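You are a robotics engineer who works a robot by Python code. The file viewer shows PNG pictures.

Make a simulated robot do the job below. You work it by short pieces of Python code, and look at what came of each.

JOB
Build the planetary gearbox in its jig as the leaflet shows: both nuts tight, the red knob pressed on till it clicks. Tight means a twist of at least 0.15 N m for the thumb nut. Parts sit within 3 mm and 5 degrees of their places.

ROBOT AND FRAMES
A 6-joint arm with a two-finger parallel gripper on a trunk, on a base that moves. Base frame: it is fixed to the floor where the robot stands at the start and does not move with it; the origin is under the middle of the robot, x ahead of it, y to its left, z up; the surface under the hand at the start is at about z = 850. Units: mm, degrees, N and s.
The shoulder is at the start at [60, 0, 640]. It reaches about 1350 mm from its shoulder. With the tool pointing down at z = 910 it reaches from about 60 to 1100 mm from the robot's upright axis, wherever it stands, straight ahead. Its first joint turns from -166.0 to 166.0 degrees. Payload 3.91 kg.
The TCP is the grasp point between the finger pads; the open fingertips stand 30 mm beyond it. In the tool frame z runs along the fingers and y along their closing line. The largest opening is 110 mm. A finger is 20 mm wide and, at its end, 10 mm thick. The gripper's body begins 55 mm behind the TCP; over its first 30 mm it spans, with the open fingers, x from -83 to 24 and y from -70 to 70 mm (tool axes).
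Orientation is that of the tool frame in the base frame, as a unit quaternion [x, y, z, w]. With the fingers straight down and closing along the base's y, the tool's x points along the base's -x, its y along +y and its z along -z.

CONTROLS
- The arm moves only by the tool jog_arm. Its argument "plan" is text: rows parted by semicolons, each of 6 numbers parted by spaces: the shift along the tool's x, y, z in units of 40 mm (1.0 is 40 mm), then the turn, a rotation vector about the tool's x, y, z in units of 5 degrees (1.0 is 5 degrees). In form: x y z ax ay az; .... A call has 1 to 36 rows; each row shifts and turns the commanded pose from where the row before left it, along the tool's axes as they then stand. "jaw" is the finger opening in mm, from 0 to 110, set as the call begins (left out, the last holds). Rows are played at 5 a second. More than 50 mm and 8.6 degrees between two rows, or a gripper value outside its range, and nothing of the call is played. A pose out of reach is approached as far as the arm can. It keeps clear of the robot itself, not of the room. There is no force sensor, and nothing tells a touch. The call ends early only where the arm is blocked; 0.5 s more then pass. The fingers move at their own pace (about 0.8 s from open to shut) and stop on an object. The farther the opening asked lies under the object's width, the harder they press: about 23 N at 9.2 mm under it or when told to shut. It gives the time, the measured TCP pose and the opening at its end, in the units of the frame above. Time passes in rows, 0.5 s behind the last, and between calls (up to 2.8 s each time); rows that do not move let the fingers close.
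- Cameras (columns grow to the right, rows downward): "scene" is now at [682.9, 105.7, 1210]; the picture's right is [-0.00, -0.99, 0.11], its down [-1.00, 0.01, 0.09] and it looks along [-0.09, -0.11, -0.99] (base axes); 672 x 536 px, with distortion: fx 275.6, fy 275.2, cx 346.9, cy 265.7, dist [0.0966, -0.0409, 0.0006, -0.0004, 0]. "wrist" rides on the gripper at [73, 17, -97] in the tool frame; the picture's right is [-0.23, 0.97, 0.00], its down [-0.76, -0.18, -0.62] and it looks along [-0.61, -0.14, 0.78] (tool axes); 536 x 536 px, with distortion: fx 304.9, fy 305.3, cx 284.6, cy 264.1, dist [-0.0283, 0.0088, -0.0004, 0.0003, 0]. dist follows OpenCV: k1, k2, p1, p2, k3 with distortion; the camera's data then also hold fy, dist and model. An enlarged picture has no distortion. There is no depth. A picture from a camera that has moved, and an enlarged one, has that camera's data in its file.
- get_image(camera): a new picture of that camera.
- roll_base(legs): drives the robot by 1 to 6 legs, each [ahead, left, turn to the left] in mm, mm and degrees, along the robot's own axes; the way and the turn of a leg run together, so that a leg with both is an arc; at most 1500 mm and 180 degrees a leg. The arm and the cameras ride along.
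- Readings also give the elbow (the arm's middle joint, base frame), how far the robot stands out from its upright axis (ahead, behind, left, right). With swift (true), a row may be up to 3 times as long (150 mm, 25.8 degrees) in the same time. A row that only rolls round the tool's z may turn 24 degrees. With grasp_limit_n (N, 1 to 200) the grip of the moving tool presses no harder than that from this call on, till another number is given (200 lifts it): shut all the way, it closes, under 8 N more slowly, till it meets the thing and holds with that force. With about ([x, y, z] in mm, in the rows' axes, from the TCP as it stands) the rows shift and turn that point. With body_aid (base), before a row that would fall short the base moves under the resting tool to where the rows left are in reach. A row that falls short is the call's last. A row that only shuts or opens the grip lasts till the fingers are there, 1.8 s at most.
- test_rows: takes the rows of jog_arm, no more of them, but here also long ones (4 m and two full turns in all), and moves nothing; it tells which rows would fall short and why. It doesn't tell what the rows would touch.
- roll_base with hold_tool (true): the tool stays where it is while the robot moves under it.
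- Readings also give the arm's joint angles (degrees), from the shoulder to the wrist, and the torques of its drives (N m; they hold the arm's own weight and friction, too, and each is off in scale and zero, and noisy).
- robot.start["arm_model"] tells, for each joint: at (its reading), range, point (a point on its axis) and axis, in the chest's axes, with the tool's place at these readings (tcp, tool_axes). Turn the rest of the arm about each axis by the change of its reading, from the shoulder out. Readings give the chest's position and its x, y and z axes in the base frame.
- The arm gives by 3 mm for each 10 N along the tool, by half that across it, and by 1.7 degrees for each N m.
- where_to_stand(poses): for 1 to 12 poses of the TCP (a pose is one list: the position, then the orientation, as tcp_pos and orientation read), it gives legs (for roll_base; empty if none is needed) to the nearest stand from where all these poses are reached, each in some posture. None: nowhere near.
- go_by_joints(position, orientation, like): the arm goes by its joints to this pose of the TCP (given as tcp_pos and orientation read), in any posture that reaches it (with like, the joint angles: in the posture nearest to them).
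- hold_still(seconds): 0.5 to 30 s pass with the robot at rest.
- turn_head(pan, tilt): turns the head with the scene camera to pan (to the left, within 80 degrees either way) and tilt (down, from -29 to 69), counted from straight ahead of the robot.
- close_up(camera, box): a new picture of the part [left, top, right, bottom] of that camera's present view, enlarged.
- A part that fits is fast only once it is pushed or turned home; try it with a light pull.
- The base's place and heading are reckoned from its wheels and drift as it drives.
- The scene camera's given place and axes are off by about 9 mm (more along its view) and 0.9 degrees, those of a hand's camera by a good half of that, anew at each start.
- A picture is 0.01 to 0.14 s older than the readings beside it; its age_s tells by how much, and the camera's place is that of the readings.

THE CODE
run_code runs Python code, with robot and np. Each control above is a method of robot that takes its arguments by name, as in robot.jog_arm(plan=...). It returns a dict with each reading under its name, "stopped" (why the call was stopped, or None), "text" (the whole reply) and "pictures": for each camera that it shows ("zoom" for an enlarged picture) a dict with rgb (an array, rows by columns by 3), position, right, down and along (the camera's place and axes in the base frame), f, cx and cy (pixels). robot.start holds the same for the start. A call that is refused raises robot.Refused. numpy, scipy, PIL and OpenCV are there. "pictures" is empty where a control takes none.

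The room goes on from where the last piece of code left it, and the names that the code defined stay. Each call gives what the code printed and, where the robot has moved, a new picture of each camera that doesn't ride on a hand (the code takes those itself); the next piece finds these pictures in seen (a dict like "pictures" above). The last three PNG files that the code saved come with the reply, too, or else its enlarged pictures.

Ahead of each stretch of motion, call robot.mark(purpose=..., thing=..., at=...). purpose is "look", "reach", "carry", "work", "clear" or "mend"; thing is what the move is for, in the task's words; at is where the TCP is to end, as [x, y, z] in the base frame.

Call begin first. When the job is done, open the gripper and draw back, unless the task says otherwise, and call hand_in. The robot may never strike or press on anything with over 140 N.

Request:
begin()

```text
The code runs in /workdir/runs/start0.
clock: 0.0
tcp_pos: [582.4, 117.9, 1184.7]
orientation: [0.0, 1.0, 0.0, -0.001]
opening: 110.1
joint angles: [-12.7, -3.9, 0.0, 82.2, 0.0, 101.6, 12.7]
joint torques: [-0.4, -21.0, 0.48, -16.78, 0.02, 0.03, -0.13]
elbow: [65.6, 1.5, 1234.6]
robot x, y, heading: [-2.5, 4.5, -0.1]
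stands out: [705.0, 305.0, 305.0, 305.0]
chest position: [61.4, -0.3, 638.1]
chest axes: [[1.0, 0.0, -0.0026], [0.0, 1.0, -0.0004], [0.0026, 0.0004, 1.0]]
head pan, tilt: [-6.5, 5.1]
at 0 s; pictures: scene
```

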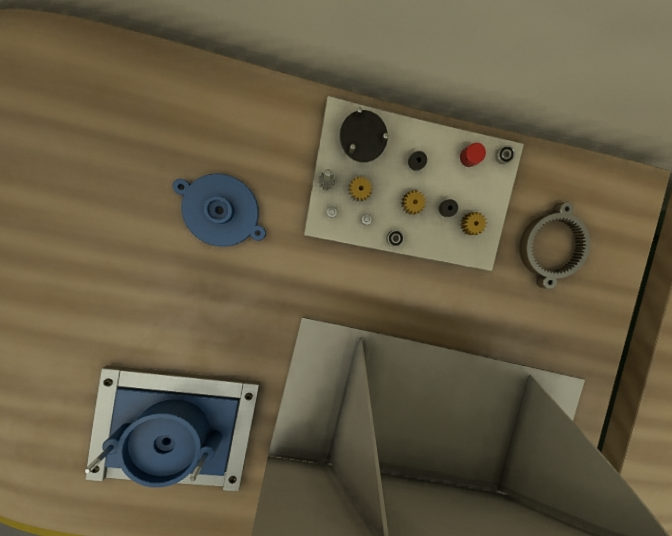

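```python
from PIL import Image
import cv2, json
print({k:v for k,v in robot.start.items() if k not in ('pictures',)})
def save(p,name):
    Image.fromarray(np.asarray(p['rgb']).astype('uint8')).save(name)
r=robot.get_image(camera='wrist')
print(r.keys()); 
for k,p in r['pictures'].items():
    print(k,{a:b for a,b in p.items() if a!='rgb'})
    save(p,k+'.png')
r=robot.get_image(camera='scene')
for k,p in r['pictures'].items():
    print(k,{a:b for a,b in p.items() if a!='rgb'})
    save(p,k+'.png')
```

```text
{'stopped': None, 'text': 'clock: 0.0\ntcp_pos: [582.4, 117.9, 1184.7]\norientation: [0.0, 1.0, 0.0, -0.001]\nopening: 110.1\njoint angles: [-12.7, -3.9, 0.0, 82.2, 0.0, 101.6, 12.7]\njoint torques: [-0.4, -21.0, 0.48, -16.78, 0.02, 0.03, -0.13]\nelbow: [65.6, 1.5, 1234.6]\nrobot x, y, heading: [-2.5, 4.5, -0.1]\nstands out: [705.0, 305.0, 305.0, 305.0]\nchest position: [61.4, -0.3, 638.1]\nchest axes: [[1.0, 0.0, -0.0026], [0.0, 1.0, -0.0004], [0.0026, 0.0004, 1.0]]\nhead pan, tilt: [-6.5, 5.1]', 'clock': 0.0, 'tcp_pos': [582.4, 117.9, 1184.7], 'orientation': [0.0, 1.0, 0.0, -0.001], 'opening': 110.1, 'joint angles': [-12.7, -3.9, 0.0, 82.2, 0.0, 101.6, 12.7], 'joint torques': [-0.4, -21.0, 0.48, -16.78, 0.02, 0.03, -0.13], 'elbow': [65.6, 1.5, 1234.6], 'robot x, y, heading': [-2.5, 4.5, -0.1], 'stands out': [705.0, 305.0, 305.0, 305.0], 'chest position': [61.4, -0.3, 638.1], 'chest axes': [[1.0, 0.0, -0.0026], [0.0, 1.0, -0.0004], [0.0026, 0.0004, 1.0]], 'head pan, tilt': [-6.5, 5.1], 'arm_model': {'at': [-12.71, -3.94, 0.0, 82.21, -0.02, 101.64, 12.73], 'range': [[-164.0, 164.0], [-84.0, 118.0], [0.0, 0.0], [2.0, 147.0], [-164.0, 164.0], [-115.0, 115.0], [-172.0, 172.0]], 'point': [[-1.3, -0.2, -149.3], [-1.7, -0.2, 0.7], [-14.0, -3.0, 178.1], [2.1, 0.7, 595.3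], [160.0, 36.4, 676.6], [515.1, 116.5, 753.2], [515.4, 116.6, 683.2]], 'axis': [[0.0026, 0.0004, -1.0], [-0.2201, 0.9755, -0.0002], [0.0, 0.0, 0.0], [-0.2201, 0.9755, -0.0002], [0.9546, 0.2154, 0.2059], [-0.22, 0.9755, -0.0006], [0.0042, 0.0004, -1.0]], 'slides': [False, False, False, False, False, False, False], 'tcp': [516.0, 116.6, 548.2], 'tool_axes': [[-1.0, 0.0003, -0.0042], [0.0003, 1.0, 0.0004], [0.0042, 0.0004, -1.0]]}}
dict_keys(['stopped', 'text', 'taken', 'pictures'])
wrist {'position': array([ 508.1,  134.5, 1281.3]), 'right': array([ 2.263e-01,  9.741e-01, -9.000e-04]), 'down': array([ 0.7625, -0.1766,  0.6223]), 'along': array([ 0.606 , -0.1416, -0.7827]), 'f': 304.9, 'cx': 284.6, 'cy': 264.1, 'fy': 305.3, 'dist': array([-0.0283,  0.0088, -0.0004,  0.0003,  0.    ]), 'model': 'radial', 'age_s': 0.092}
scene {'position': array([ 682.9,  105.7, 1210. ]), 'right': array([-2.000e-04, -9.936e-01,  1.128e-01]), 'down': array([-0.996 ,  0.0103,  0.0886]), 'along': array([-0.0892, -0.1123, -0.9897]), 'f': 275.6, 'cx': 346.9, 'cy': 265.7, 'fy': 275.2, 'dist': array([ 0.0966, -0.0409,  0.0006, -0.0004,  0.    ]), 'model': 'radial', 'age_s': 0.099}
at 0 s; pictures: wrist.png, scene.png
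```

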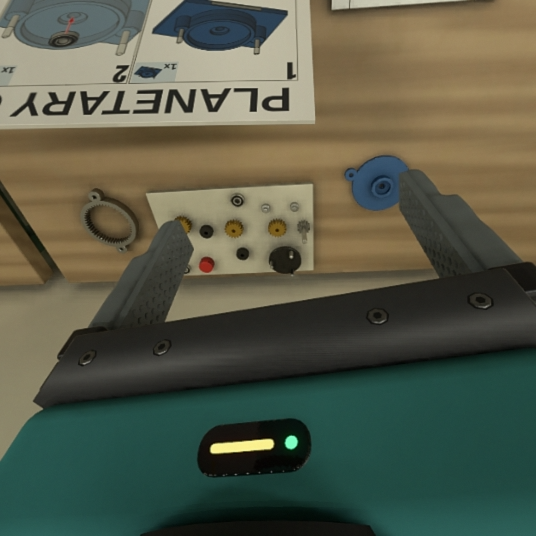

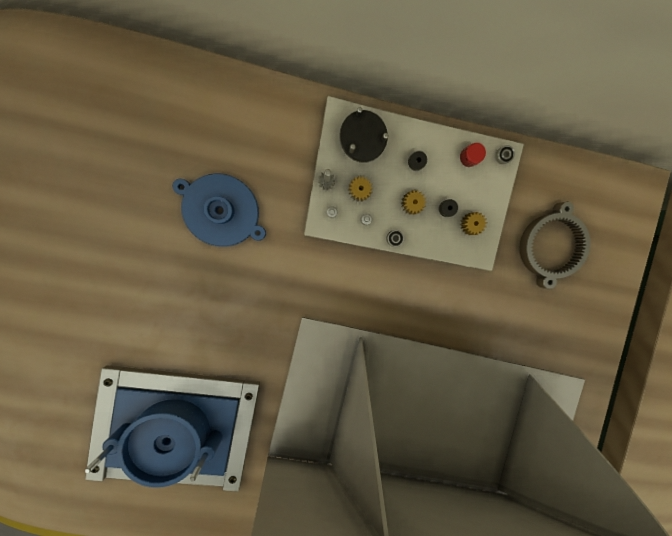

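```python
def zoom(cam,box,name=None):
    r=robot.close_up(camera=cam,box=[float(b) for b in box])
    p=r['pictures']['zoom']
    if name: save(p,name)
    return p
p=zoom('wrist',[0,0,330,140]); print({a:b for a,b in p.items() if a!='rgb'},p['rgb'].shape)
Image.fromarray(p['rgb'][::-1,::-1]).save('z1.png')
p=zoom('scene',[295,85,535,280],'z2.png'); print({a:b for a,b in p.items() if a!='rgb'},p['rgb'].shape)
p=zoom('scene',[75,355,275,510],'z3.png')
```

```text
{'position': array([ 508.1,  134.5, 1281.3]), 'right': array([ 2.263e-01,  9.741e-01, -9.000e-04]), 'down': array([ 0.7625, -0.1766,  0.6223]), 'along': array([ 0.606 , -0.1416, -0.7827]), 'f': 484.4, 'cx': 462.8, 'cy': 466.3, 'age_s': 0.092} (536, 536, 3)
{'position': array([ 682.9,  105.7, 1210. ]), 'right': array([-2.000e-04, -9.936e-01,  1.128e-01]), 'down': array([-0.996 ,  0.0103,  0.0886]), 'along': array([-0.0892, -0.1123, -0.9897]), 'f': 782.6, 'cx': 151.0, 'cy': 497.1, 'age_s': 0.099} (538, 672, 3)
at 0 s; pictures: z1.png, z2.png, z3.png
```

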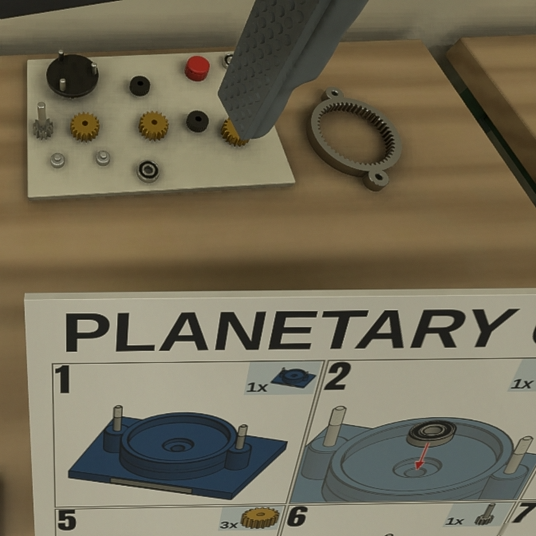

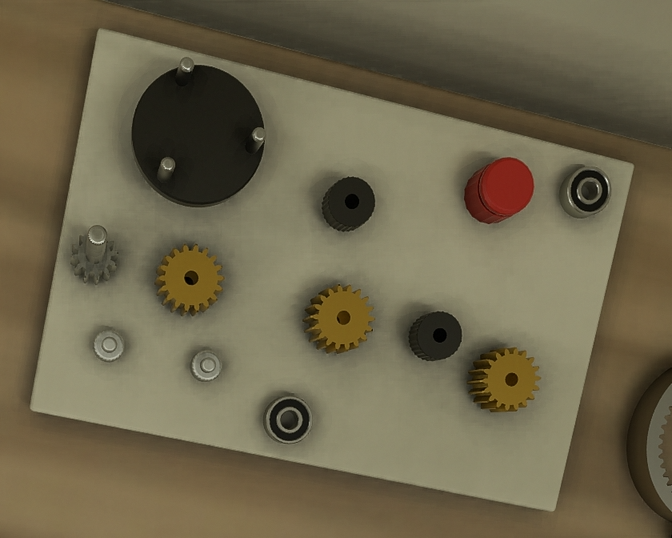

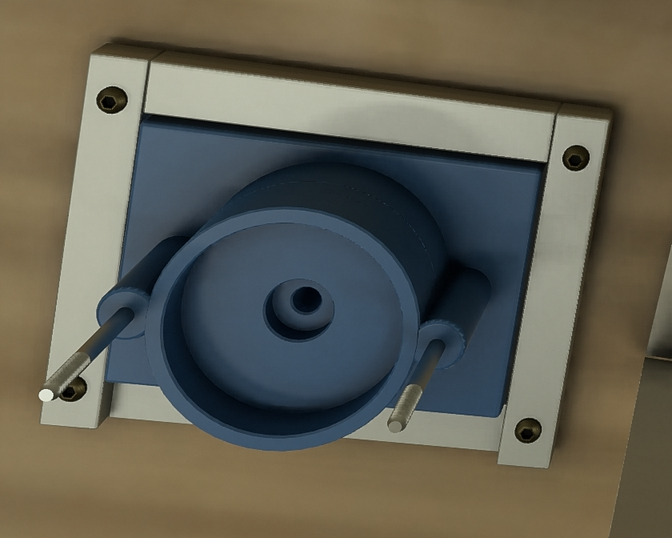

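```python
Z0={}
for n,b in dict(a=[305,100,417,190],b=[305,165,417,255],c=[395,135,525,245],ring=[500,195,615,295],lid=[165,165,277,255],jig=[80,395,230,495]).items():
    Z0[n]=zoom('scene',b)
S0=robot.get_image(camera='scene')['pictures']['scene']
W0=robot.get_image(camera='wrist')['pictures']['wrist']
def mont(ps,name,cols=2):
    ims=[np.asarray(p['rgb']) if isinstance(p,dict) else p for p in ps]
    h=max(i.shape[0] for i in ims); w=max(i.shape[1] for i in ims)
    rows=(len(ims)+cols-1)//cols
    M=np.zeros((rows*h,cols*w,3),np.uint8)
    for k,i in enumerate(ims):
        M[(k//cols)*h:(k//cols)*h+i.shape[0],(k%cols)*w:(k%cols)*w+i.shape[1]]=i
    Image.fromarray(M).save(name)
mont([Z0['a'],Z0['b']],'m1.png');mont([Z0['c'],Z0['ring']],'m2.png');mont([Z0['lid'],Z0['jig']],'m3.png')
```

```text
at 0 s; pictures: m1.png, m2.png, m3.png
```

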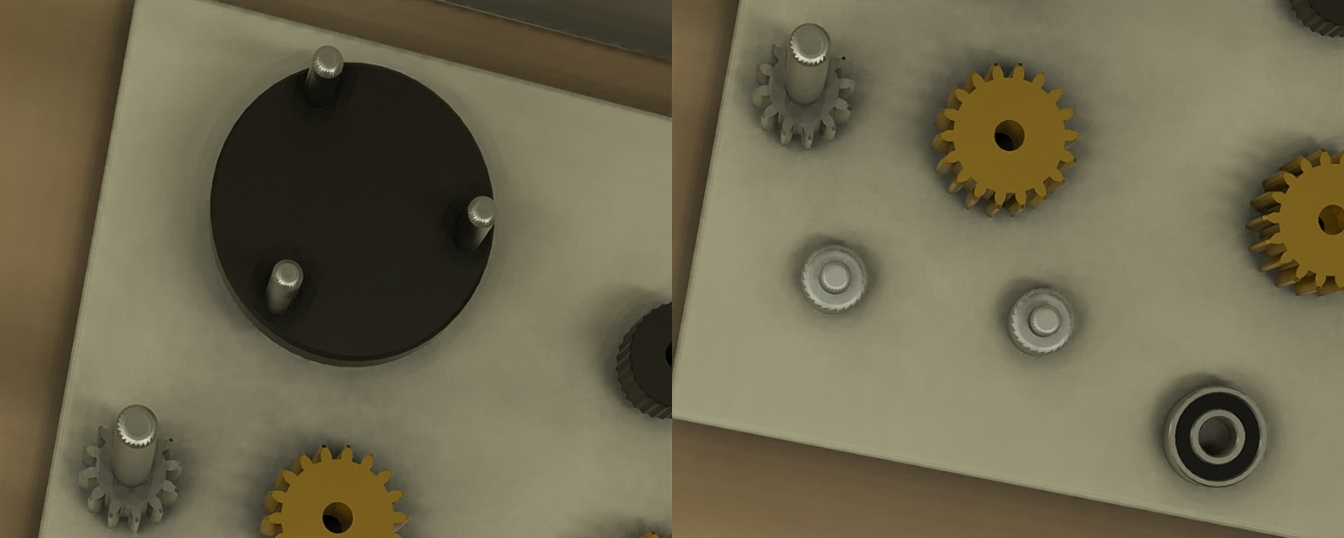

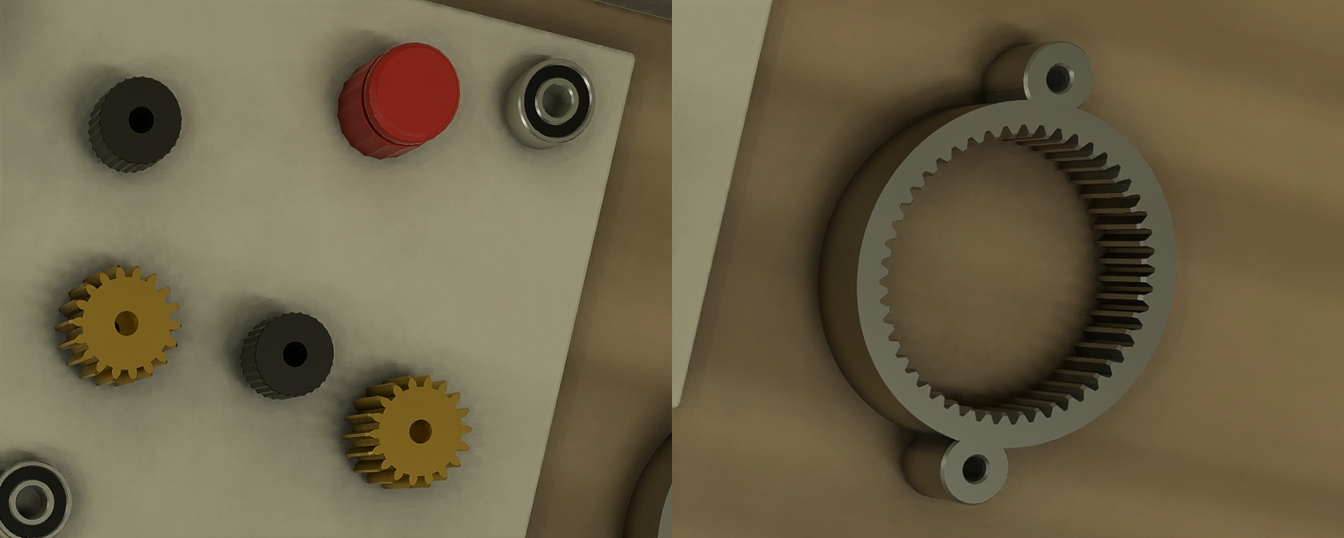

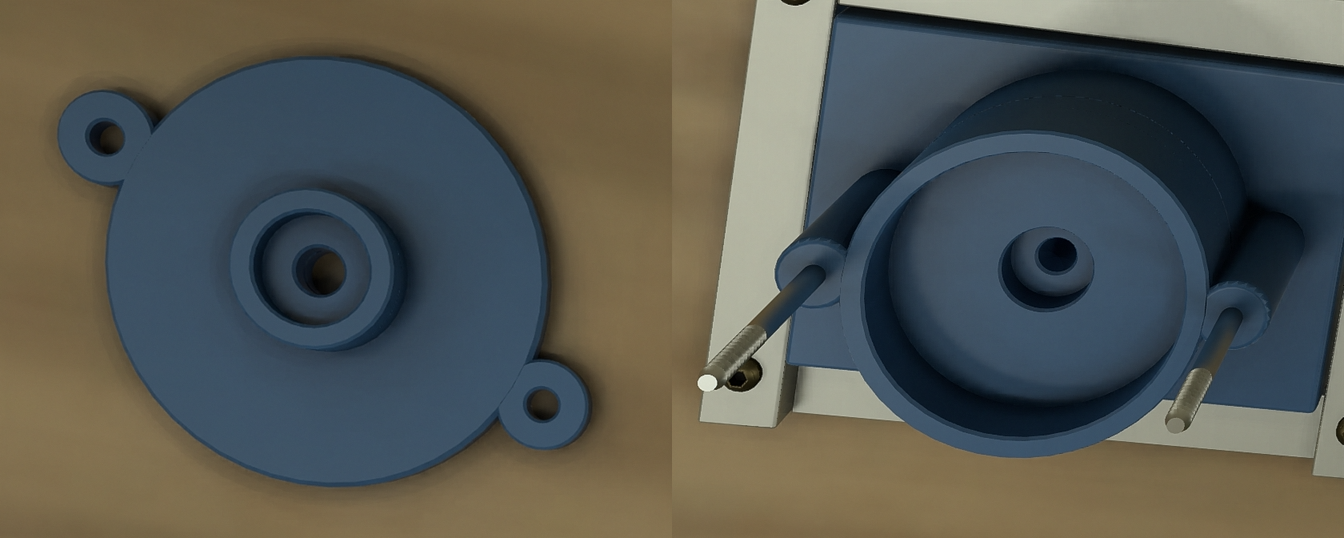

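```python
robot.mark(purpose='look',thing='leaflet easel and table edge',at=[582.4,117.9,1184.7])
r=robot.turn_head(pan=0,tilt=50)
print(r['text'])
S1=r['pictures'].get('scene') or robot.get_image(camera='scene')['pictures']['scene']
print({a:b for a,b in S1.items() if a!='rgb'})
```

```text
clock: 1.3
tcp_pos: [582.6, 118.3, 1184.6]
orientation: [0.0, 1.0, 0.0, -0.001]
opening: 110.1
joint angles: [-12.8, -3.9, 0.0, 82.2, 0.0, 101.7, 12.8]
joint torques: [0.02, -21.34, 0.32, -16.44, 0.11, -0.04, -0.06]
elbow: [65.6, 1.5, 1232.1]
robot x, y, heading: [-2.5, 4.5, -0.1]
stands out: [693.0, 305.0, 305.0, 305.0]
chest position: [61.4, -0.3, 638.1]
chest axes: [[1.0, 0.0, -0.0026], [0.0, 1.0, -0.0004], [0.0026, 0.0004, 1.0]]
head pan, tilt: [-3.0, 30.0]
cut short: leg 1
{'position': array([ 637.6,  112.7, 1212.4]), 'right': array([-3.000e-04, -9.986e-01,  5.230e-02]), 'down': array([-0.8649,  0.0265,  0.5013]), 'along': array([-0.502 , -0.0451, -0.8637]), 'f': 275.6, 'cx': 346.9, 'cy': 265.7, 'fy': 275.2, 'dist': array([ 0.0966, -0.0409,  0.0006, -0.0004,  0.    ]), 'model': 'radial', 'age_s': 0.085}
at 1 s; pictures: scene
```

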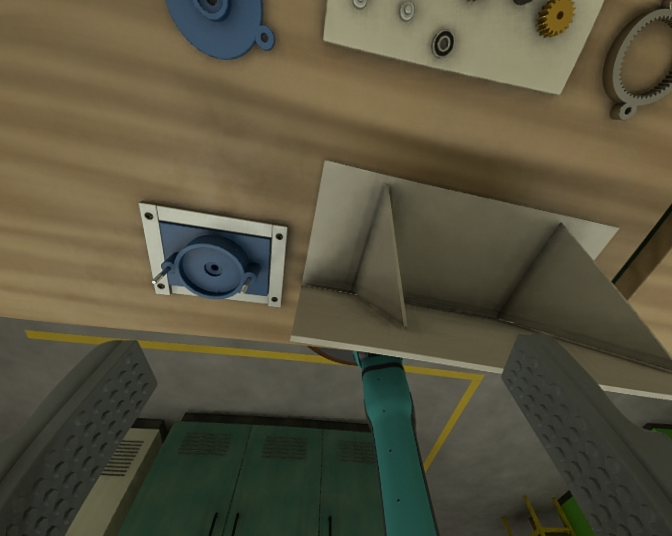

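```python
from scipy.spatial.transform import Rotation as Rot
from scipy.optimize import least_squares
np.set_printoptions(precision=2,suppress=True,linewidth=170)
def camR(p):
    M=np.array([p['right'],p['down'],p['along']],float).T
    u,s,vt=np.linalg.svd(M); return u@vt
def K(p): return np.array([[p['f'],0,p['cx']],[0,p.get('fy',p['f']),p['cy']],[0,0,1.]])
def ray(p,uv):
    d=np.array(p.get('dist',np.zeros(5)),float)
    q=cv2.undistortPointsIter(np.array([[uv]],float),K(p),d,None,None,(3,100,1e-9))[0,0]
    v=camR(p)@np.array([q[0],q[1],1]); return np.array(p['position'],float),v/np.linalg.norm(v)
def onz(p,uv,z):
    o,v=ray(p,uv); return o+v*(z-o[2])/v[2]
def proj(p,X):
    X=np.atleast_2d(X).astype(float); c=(X-np.array(p['position']))@camR(p)
    d=np.array(p.get('dist',np.zeros(5)),float)
    return cv2.projectPoints(c,np.zeros(3),np.zeros(3),K(p),d)[0][:,0]
def tri(*obs):
    A=np.zeros((3,3));b=np.zeros(3);R=[]
    for p,uv in obs:
        o,v=ray(p,uv);M=np.eye(3)-np.outer(v,v);A+=M;b+=M@o;R.append((o,M))
    X=np.linalg.solve(A,b); return X,[round(float(np.linalg.norm(M@(X-o))),2) for o,M in R]
print('top left',tri((S1,(292,342)),(W0,(315,122))))
print('plate',[onz(S1,uv,850) for uv in [(325,161),(619,228),(302,287)]])
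print('edge',[onz(S1,uv,850) for uv in [(0,317),(150,333),(335,363)]])
print('tray',[onz(S0,uv,855) for uv in [(328,96),(523,144),(492,270),(305,234)]])
print('tray corner',tri((S0,(305,234)),(W0,(313,184))),tri((S0,(492,270)),(W0,(146,193))),tri((S1,(324,40)),(W0,(313,184))))
print('jig',[onz(S0,uv,865) for uv in [(102,369),(259,385),(238,490),(85,480)]])
print('lid',onz(S0,(218,209),865),'ring',onz(S0,(557,245),865))
# head pivot
A=np.vstack([np.hstack([np.eye(3),camR(S0)]),np.hstack([np.eye(3),camR(S1)])]); b=np.r_[S0['position'],S1['position']]
A=A[:,[0,1,2,4,5]]
print(np.linalg.lstsq(A,b,rcond=None))
```

```text
top left (array([ 547.65,  136.19, 1122.47]), [4.07, 4.07])
plate [array([576.84, 120.67, 850.  ]), array([ 477.31, -293.04,  850.  ]), array([390.36, 164.48, 850.  ])]
edge [array([354.87, 610.19, 850.  ]), array([310.93, 412.44, 850.  ]), array([215.74, 116.23, 850.  ])]
tray [array([854.56,  87.99, 855.  ]), array([ 806.82, -163.78,  855.  ]), array([ 643.07, -132.41,  855.  ]), array([691.7 , 118.63, 855.  ])]
tray corner (array([691.99, 125.34, 871.62]), [7.35, 7.35]) (array([ 646.49, -102.28,  889.89]), [5.66, 5.66]) (array([683.27, 124.42, 891.76]), [8.34, 8.34])
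jig [array([537.64, 344.58, 865.  ]), array([504.51, 176.05, 865.  ]), array([374.36, 202.09, 865.  ]), array([406.55, 370.6 , 865.  ])]
lid [719.35 216.56 865.  ] ring [ 676.48 -212.26  865.  ]
(array([ 666.95,  117.69, 1313.08,  -25.18,  101.93]), array([0.16]), np.int32(5), array([1.99, 1.99, 1.41, 0.22, 0.22]))
at 1 s; pictures: none, as the robot has not moved
```

```python
from scipy.spatial.transform import Slerp
R0=Rot.from_quat([0,1,0,0]).as_matrix()
def Rz(a): return Rot.from_euler('z',a,degrees=True).as_matrix()
def Ry(a): return Rot.from_euler('y',a,degrees=True).as_matrix()
def Rx(a): return Rot.from_euler('x',a,degrees=True).as_matrix()
def ori(yaw,pitch=0): # pitch>0: fingers point forward (away from the wrist camera side)
    return Rz(yaw)@Ry(-pitch)@R0
last=r
def pose(r): return np.array(r['tcp_pos'],float),Rot.from_quat(r['orientation']).as_matrix()
p0,Rm0=pose(robot.start)
Wt=Rm0.T@(W0['position']-p0); WR=Rm0.T@camR(W0)
p1,Rm1=pose(r)
St=Rm1.T@(S1['position']-p1); SR=Rm1.T@camR(S1)
print(Wt,St); print(SR)
def vcam(name,p,R):
    base=W0 if name=='wrist' else S1; t,Q=(Wt,WR) if name=='wrist' else (St,SR)
    c={k:base[k] for k in ('f','fy','cx','cy','dist')}; M=R@Q
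    c.update(position=p+R@t,right=M[:,0],down=M[:,1],along=M[:,2]); return c
u=np.array([-0.233,-0.972,0]); BL=np.array([390,164,855.]); TL=np.array([547,134,1122.])
LC=np.array([BL,BL+420*u,TL+420*u,TL])
def mkrows(start,way):
    p,R=start; rows=[]
    for q,Q in way:
        d=R.T@(q-p); w=Rot.from_matrix(R.T@Q).as_rotvec(degrees=True)
        rows.append(np.r_[d/40,w/5]); p,R=q,Q
    return '; '.join(' '.join('%.5f'%v for v in x) for x in rows)
for P,pt in [((310,-30,1250),12),((300,-30,1280),12),((290,-20,1300),12),((270,-20,1280),14),((250,-20,1250),18)]:
    P=np.array(P,float);R=ori(0,pt)
    print(P,pt,proj(vcam('wrist',P,R),LC).round().tolist())
    print(robot.test_rows(plan=mkrows((p1,Rm1),[(P,R)]))['text'])
```

```text
[ 74.49  16.6  -96.45] [-54.94  -5.6  -27.91]
[[ 0.    0.87  0.5 ]
 [-1.    0.03 -0.05]
 [-0.05 -0.5   0.86]]
[ 310.  -30. 1250.] 12 [[424.0, 51.0], [109.0, 52.0], [99.0, 290.0], [458.0, 279.0]]
every row is in reach
[ 300.  -30. 1280.] 12 [[416.0, 52.0], [120.0, 53.0], [112.0, 275.0], [447.0, 265.0]]
every row is in reach
[ 290.  -20. 1300.] 12 [[404.0, 57.0], [123.0, 58.0], [115.0, 268.0], [432.0, 259.0]]
every row is in reach
[ 270.  -20. 1280.] 14 [[407.0, 65.0], [121.0, 67.0], [119.0, 283.0], [433.0, 272.0]]
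every row is in reach
[ 250.  -20. 1250.] 18 [[412.0, 64.0], [111.0, 69.0], [121.0, 298.0], [435.0, 282.0]]
every row is in reach
at 1 s; pictures: scene
```

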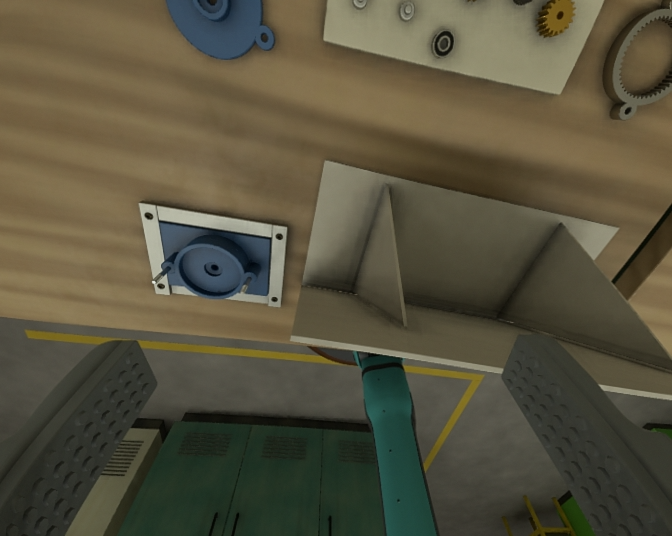

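```python
import pickle
CMD=[np.array([582.4,117.9,1184.7]),Rot.from_quat([0,1,0,-0.001]).as_matrix()]
LOG=[]
def path(start,wps,v=40.,w=7.5,blend=40.,vend=None,acc=14.):
    """wps: list of (p,R). v mm/row, w deg/row. returns list of (p,R), corners rounded"""
    pts=[start]+list(wps); P=[];Q=[]
    for (a,A),(b,B) in zip(pts[:-1],pts[1:]):
        L=max(np.linalg.norm(b-a),np.degrees(Rot.from_matrix(A.T@B).magnitude())*v/w,1e-3)
        n=max(int(np.ceil(L/0.5)),1); t=np.arange(n)/n
        P.append(a+np.outer(t,b-a)); Q.append(Slerp([0,1],Rot.from_matrix([A,B]))(t).as_quat())
    idx=np.cumsum([len(x) for x in P])
    P=np.vstack(P+[pts[-1][0][None]]); Q=np.vstack(Q+[Rot.from_matrix(pts[-1][1]).as_quat()[None]])
    for i in range(1,len(Q)):
        if Q[i]@Q[i-1]<0: Q[i]*=-1
    bl=blend if isinstance(blend,(list,tuple)) else [blend]*(len(idx)-1)
    e=np.r_[0,idx]
    for j,i in enumerate(idx[:-1]):
        m=int(min(bl[j]*2,(i-e[j])*(0.95 if j==0 else .5),(e[j+2]-i)*(0.95 if j==len(idx)-2 else .5)))
        if m<2: continue
        t=np.linspace(0,1,2*m+1)[:,None]
        for X in (P,Q): X[i-m:i+m+1]=(1-t)**2*X[i-m]+2*t*(1-t)*X[i]+t**2*X[i+m]
    RQ=Rot.from_quat(Q)
    ds=np.maximum(np.linalg.norm(np.diff(P,axis=0),axis=1),np.degrees((RQ[:-1].inv()*RQ[1:]).magnitude())*v/w)+1e-9
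    s=np.r_[0,np.cumsum(ds)]; L=s[-1]; sm=(s[1:]+s[:-1])/2
    vel=np.minimum(v,np.minimum(np.sqrt(2*acc*sm+4),np.sqrt(2*(vend or acc)*(L-sm)+1)))
    T=np.r_[0,np.cumsum(ds/vel)]; n=max(int(np.ceil(T[-1])),1); out=[]
    for k in range(1,n+1):
        f=np.interp(k*T[-1]/n,T,np.arange(len(T))); i=min(int(f),len(T)-2); t=f-i
        out.append((P[i]*(1-t)+P[i+1]*t,Rot.from_quat(Q[i]*(1-t)+Q[i+1]*t).as_matrix()))
    return out
def play(way,**kw):
    global last
    for i in range(0,len(way),36):
        ch=way[i:i+36]
        last=robot.jog_arm(plan=mkrows(CMD,ch),**kw)
        CMD[0],CMD[1]=ch[-1][0].copy(),ch[-1][1].copy()
        p,R=pose(last)
        LOG.append((CMD[0].copy(),CMD[1].copy(),{k:v for k,v in last.items() if k!='pictures'}))
        if last['stopped'] or 'short' in last['text']:
            print('STOPPED',last['text']); break
    er=Rot.from_matrix(R@CMD[1].T).as_rotvec(degrees=True)
    print('t',last['clock'],'tcp',p,'err',p-CMD[0],'rot',er,'open',last['opening'],'tq',last['joint torques'])
    return last
def go(*wps,v=40.,w=7.5,blend=40.,vend=None,acc=14.,**kw):
    return play(path(tuple(CMD),[(np.array(p,float),R) for p,R in wps],v,w,blend,vend,acc),**kw)
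def shot(cam):
    p=robot.get_image(camera=cam)['pictures'][cam]; p['cam']=cam; p['tool']=pose(last); return p
robot.mark(purpose='look',thing='leaflet',at=[300,-20,1280])
go(((300,-20,1280),ori(0,16)))
print(last['text'])
W2=shot('wrist');S2=shot('scene')
for p in (W2,S2):
    a,A=pose(last); print(A.T@(p['position']-a))
save(W2,'w.png')
```

```text
t 3.9 tcp [ 296.6  -20.4 1280.3] err [-3.4 -0.4  0.3] rot [-0.03 -0.33  0.23] open 110.1 tq [-0.62, 11.14, 0.49, -13.96, 0.05, -0.43, -0.14]
clock: 3.9
tcp_pos: [296.6, -20.4, 1280.3]
orientation: [-0.002, 0.99, 0.0, 0.142]
opening: 110.1
joint angles: [6.3, -31.7, 0.0, 92.2, 1.8, 103.3, -5.9]
joint torques: [-0.62, 11.14, 0.49, -13.96, 0.05, -0.43, -0.14]
elbow: [-211.1, 27.7, 1169.5]
joints allow a turn about the tool's z of: [160.0, -150.0]
robot x, y, heading: [-2.5, 4.5, -0.1]
stands out: [377.0, 305.0, 305.0, 305.0]
chest position: [60.4, -0.1, 639.3]
chest axes: [[1.0, 0.0, 0.0001], [0.0, 1.0, -0.0001], [-0.0001, 0.0001, 1.0]]
head pan, tilt: [-3.0, 30.0]
[ 72.34  17.54 -98.2 ]
[-56.48  -4.61 -28.89]
at 4 s; pictures: scene, w.png
```

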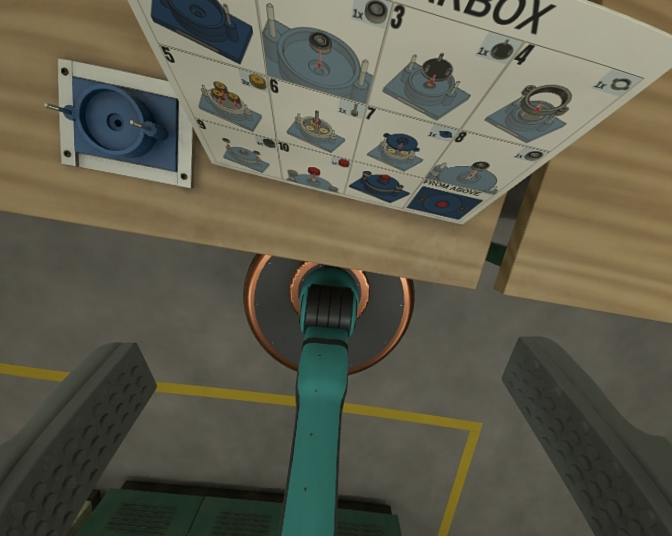

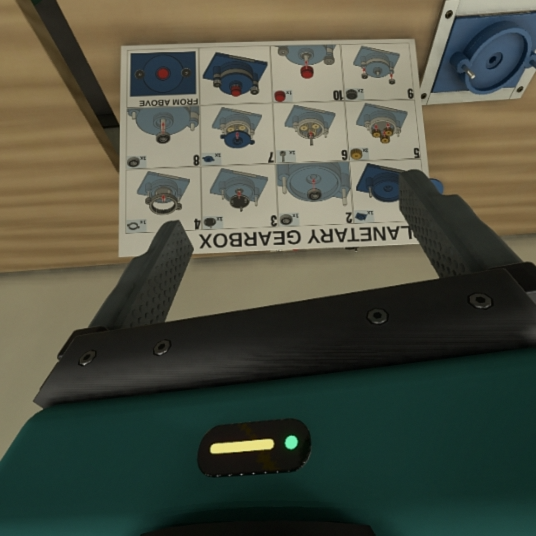

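```python
def zrot(cam,box):
    p=zoom(cam,box); return np.ascontiguousarray(p['rgb'][::-1,::-1])
cols=[(338,428),(268,358),(192,282),(118,208)]
rowsb=[(152,242),(90,180),(30,120)]
P_=[zrot('wrist',[c[0],r_[0],c[1],r_[1]]) for r_ in rowsb for c in cols]
mont(P_[0:4],'l1.png');mont(P_[4:8],'l2.png');mont(P_[8:12],'l3.png')
r=robot.get_image(camera='wrist'); print(r['text'],r['taken'])
```

```text
taken
at 4 s; pictures: l1.png, l2.png, l3.png
```

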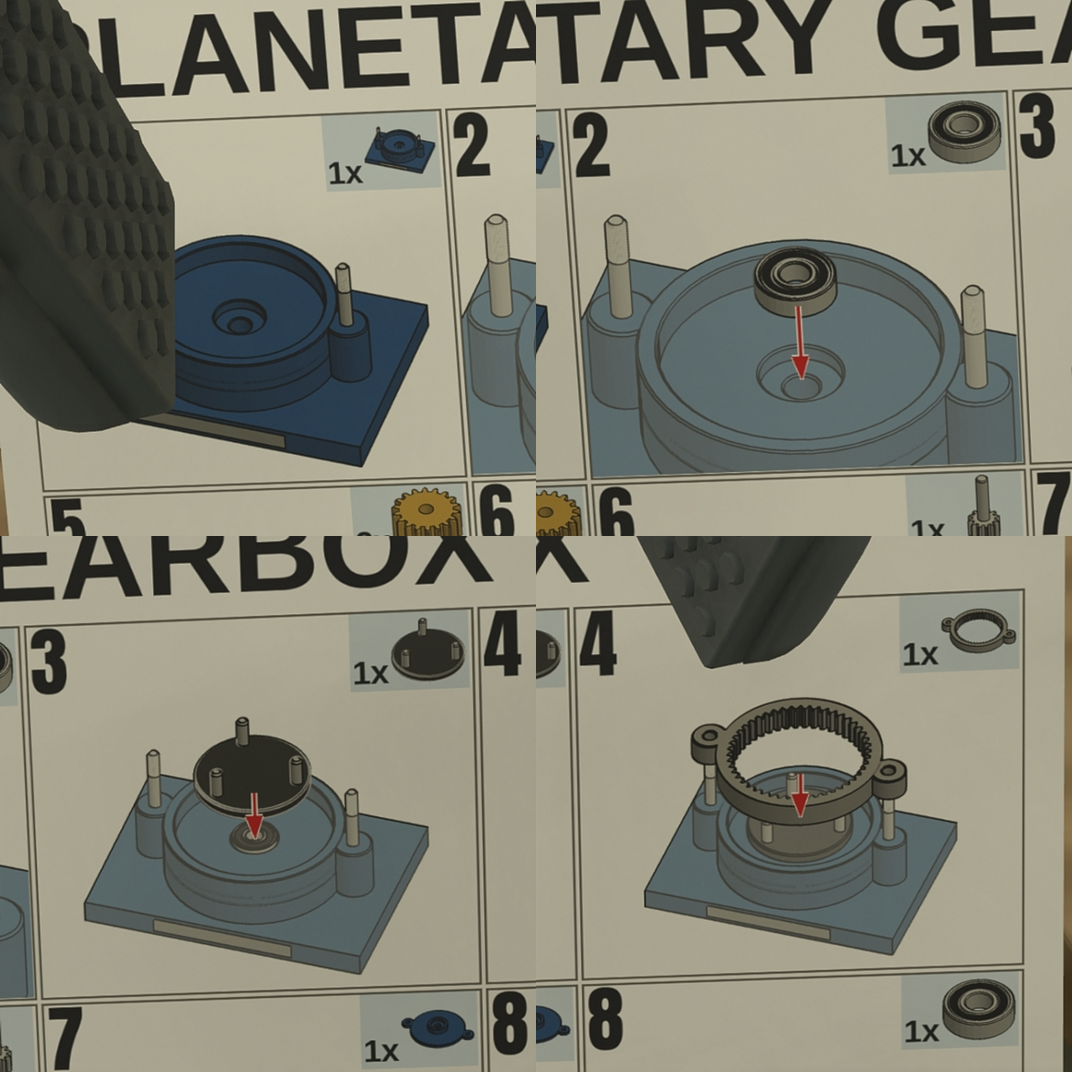

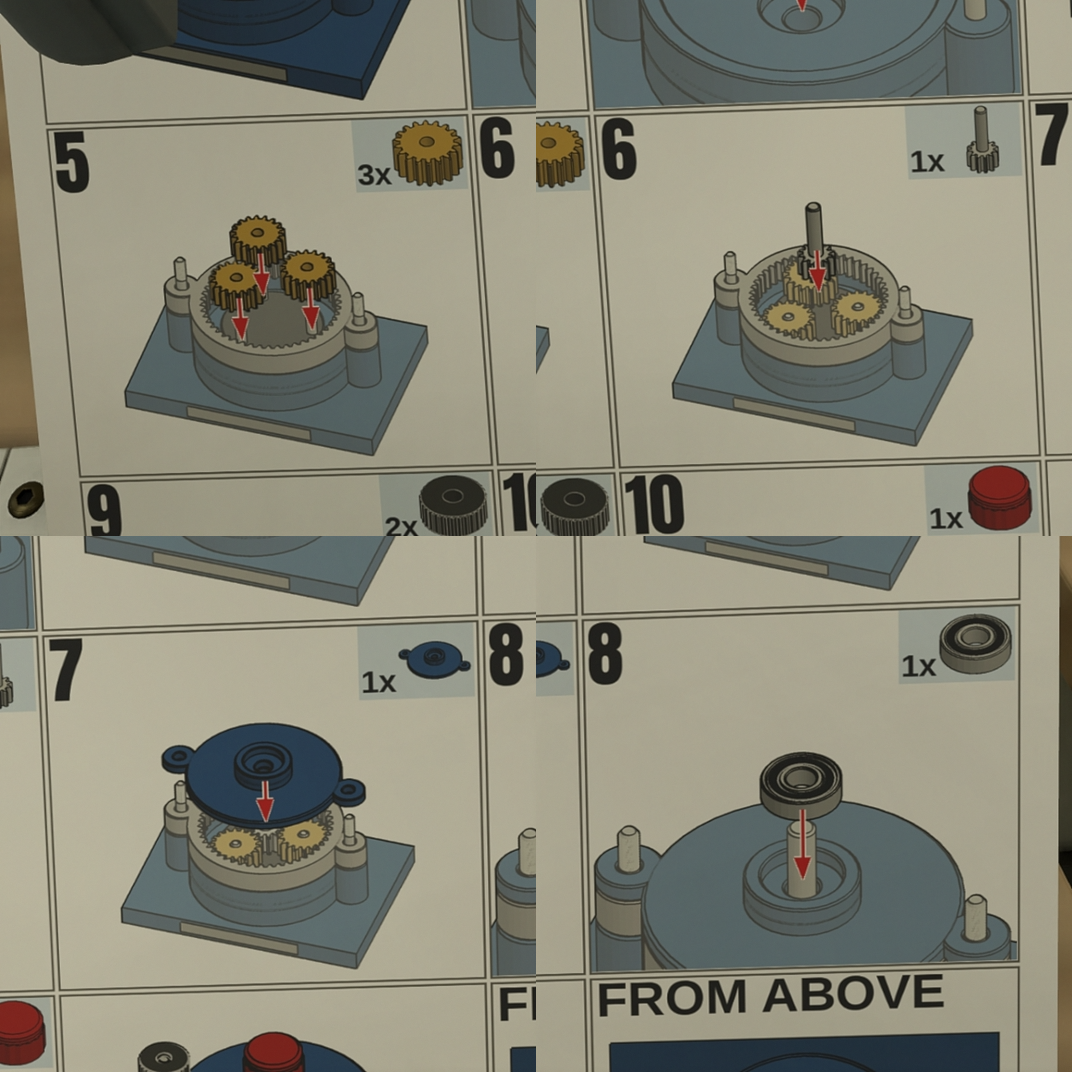

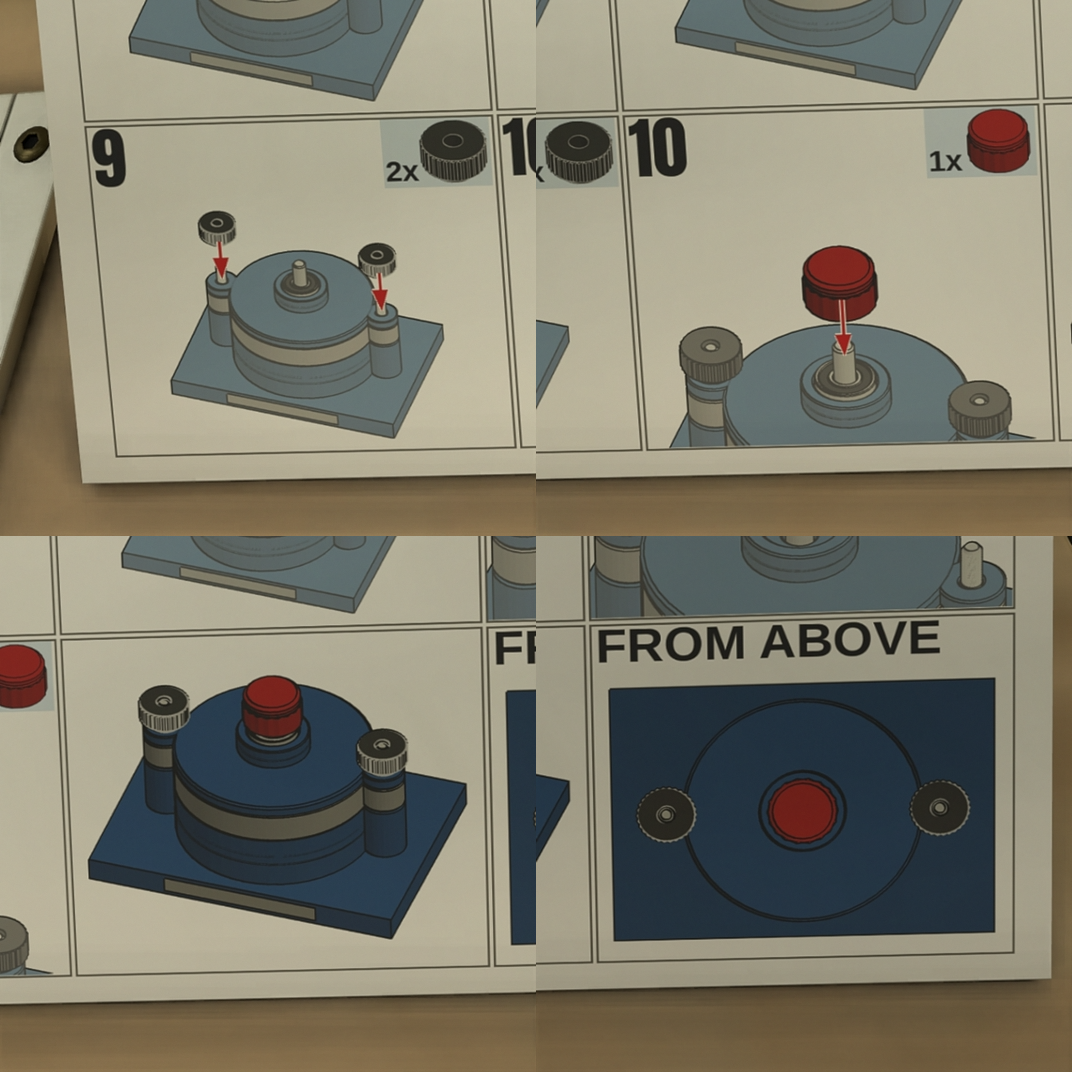

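```python
import time
def hires(cam,sc=3,box=None):
    """undistorted mosaic of zoom tiles"""
    b=shot(cam); H,W=b['rgb'].shape[:2]
    if box is None: box=[0,0,W,H if cam=='scene' else 330]
    F=b['f']*sc
    cs=np.array([[box[0],box[1]],[box[2],box[3]]],float)
    x0,y0=((cs[0]-[b['cx'],b['cy']])*sc).astype(int); x1,y1=((cs[1]-[b['cx'],b['cy']])*sc).astype(int)
    M=np.zeros((y1-y0,x1-x0,3),np.uint8); best=np.full(M.shape[:2],-1.,np.float32)
    tw,th=W/sc,H/sc
    nx=max(1,int(np.ceil((box[2]-box[0]-tw)/(tw*0.88)-1e-6))+1); ny=max(1,int(np.ceil((box[3]-box[1]-th)/(th*0.88)-1e-6))+1)
    for cx in (np.linspace(box[0],box[2]-tw,nx) if nx>1 else [np.clip((box[0]+box[2]-tw)/2,0,W-tw)]):
        for cy in (np.linspace(box[1],box[3]-th,ny) if ny>1 else [np.clip((box[1]+box[3]-th)/2,0,H-th)]):
            z=zoom(cam,[cx,cy,cx+tw,cy+th]); k=F/z['f']
            A=np.array([[k,0,-x0-k*z['cx']],[0,k,-y0-k*z['cy']]])
            h,w=z['rgb'].shape[:2]
            wt=np.minimum.outer(np.minimum(np.arange(h),h-1-np.arange(h)),np.minimum(np.arange(w),w-1-np.arange(w))).astype(np.float32)
            I=cv2.warpAffine(z['rgb'],A,M.shape[1::-1],flags=cv2.INTER_CUBIC,borderMode=cv2.BORDER_REPLICATE); Wg=cv2.warpAffine(wt,A,M.shape[1::-1],borderValue=-2)
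            m=Wg>best; M[m]=I[m]; best[m]=Wg[m]
    o={k:b[k] for k in ('position','right','down','along','cam','tool')}
    o.update(rgb=M,f=F,cx=float(-x0),cy=float(-y0),base=b); return o
t=time.time(); HS2=hires('scene',3,[0,0,672,330]); print(time.time()-t); HW2=hires('wrist',3); print(time.time()-t)
print(HS2['position'],S2['position'],HW2['position'],W2['position'])
save(HS2,'a.png');save(HW2,'b.png')
```

```text
18.450412273406982
31.732913494110107
[ 342.7  -24.8 1323.9] [ 342.7  -24.8 1323.9] [ 199.5   -3.2 1354.2] [ 199.5   -3.2 1354.2]
at 4 s; pictures: b.png
```

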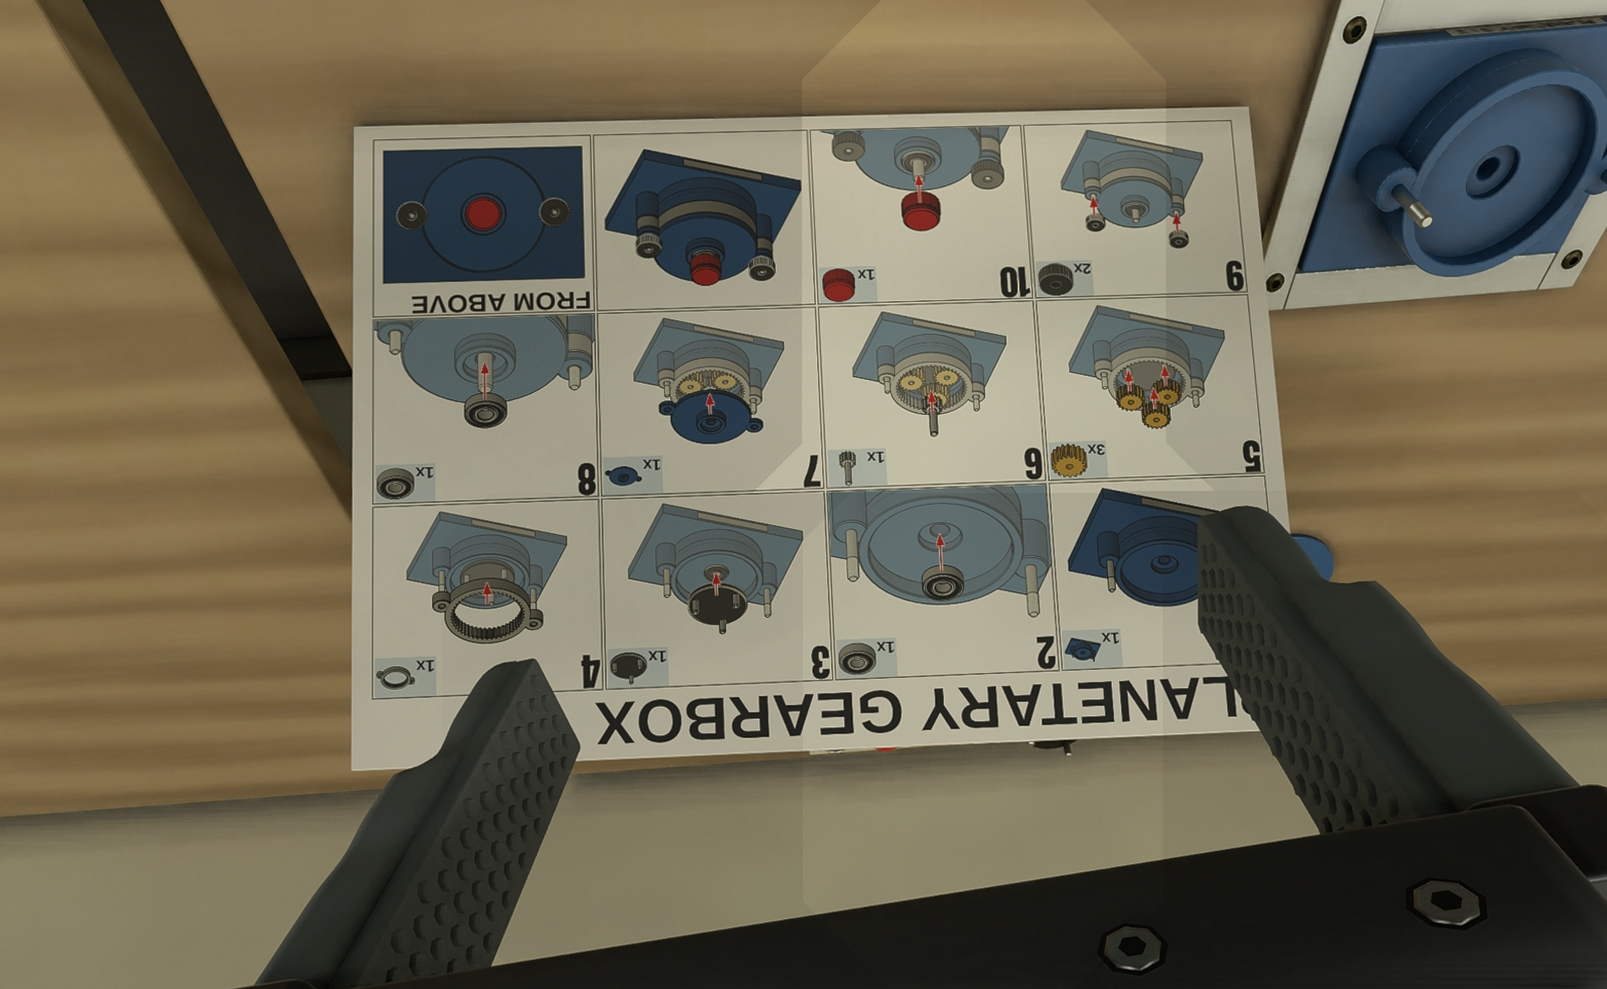

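```python
for p,c in ((S0,'scene'),(S1,'scene'),(W0,'wrist')): p['cam']=c
for k in Z0: Z0[k]['cam']='scene'
CAL={'scene':np.zeros(6),'wrist':np.zeros(6)}
def cal(p,C=None):
    c=(C or CAL)[p['cam']]; R=camR(p); M=R@Rot.from_rotvec(c[3:6],degrees=True).as_matrix()
    q=dict(p); q.update(position=np.array(p['position'])+R@c[:3],right=M[:,0],down=M[:,1],along=M[:,2]); return q
def rect(p,O,ex,ey,w,h,res):
    gx,gy=np.meshgrid((np.arange(w)-(w-1)/2)*res,(np.arange(h)-(h-1)/2)*res)
    X=np.asarray(O,float)+gx[...,None]*np.asarray(ex,float)+gy[...,None]*np.asarray(ey,float)
    uv=fproj(p,X.reshape(-1,3)).reshape(h,w,2).astype(np.float32)
    return cv2.remap(p['rgb'],uv[...,0],uv[...,1],cv2.INTER_CUBIC),X
def fproj(p,X):
    c=(np.atleast_2d(X)-np.array(p['position']))@camR(p); z=np.maximum(c[:,2],1e-3); x=c[:,0]/z;y=c[:,1]/z
    if 'dist' in p:
        k1,k2,p1,p2,k3=p['dist']; r2=np.minimum(x*x+y*y,2.6); g=1+k1*r2+k2*r2*r2
        x,y=x*g+2*p1*x*y+p2*(r2+2*x*x),y*g+p1*(r2+2*y*y)+2*p2*x*y
    return np.c_[x*p['f']+p['cx'],y*p.get('fy',p['f'])+p['cy']]
ims=[rect(p,(560,60,860),(0,-1,0),(-1,0,0),900,700,1.0)[0] for p in (S0,S1,W0,HS2)]
mont(ims,'a1.png')
vv=(TL-BL)/np.linalg.norm(TL-BL)
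ims=[rect(p,LC.mean(0),u,-vv,900,700,.55)[0] for p in (W0,HS2,HW2)]
mont(ims,'a2.png')
```

```text
at 4 s; pictures: a1.png, a2.png
```

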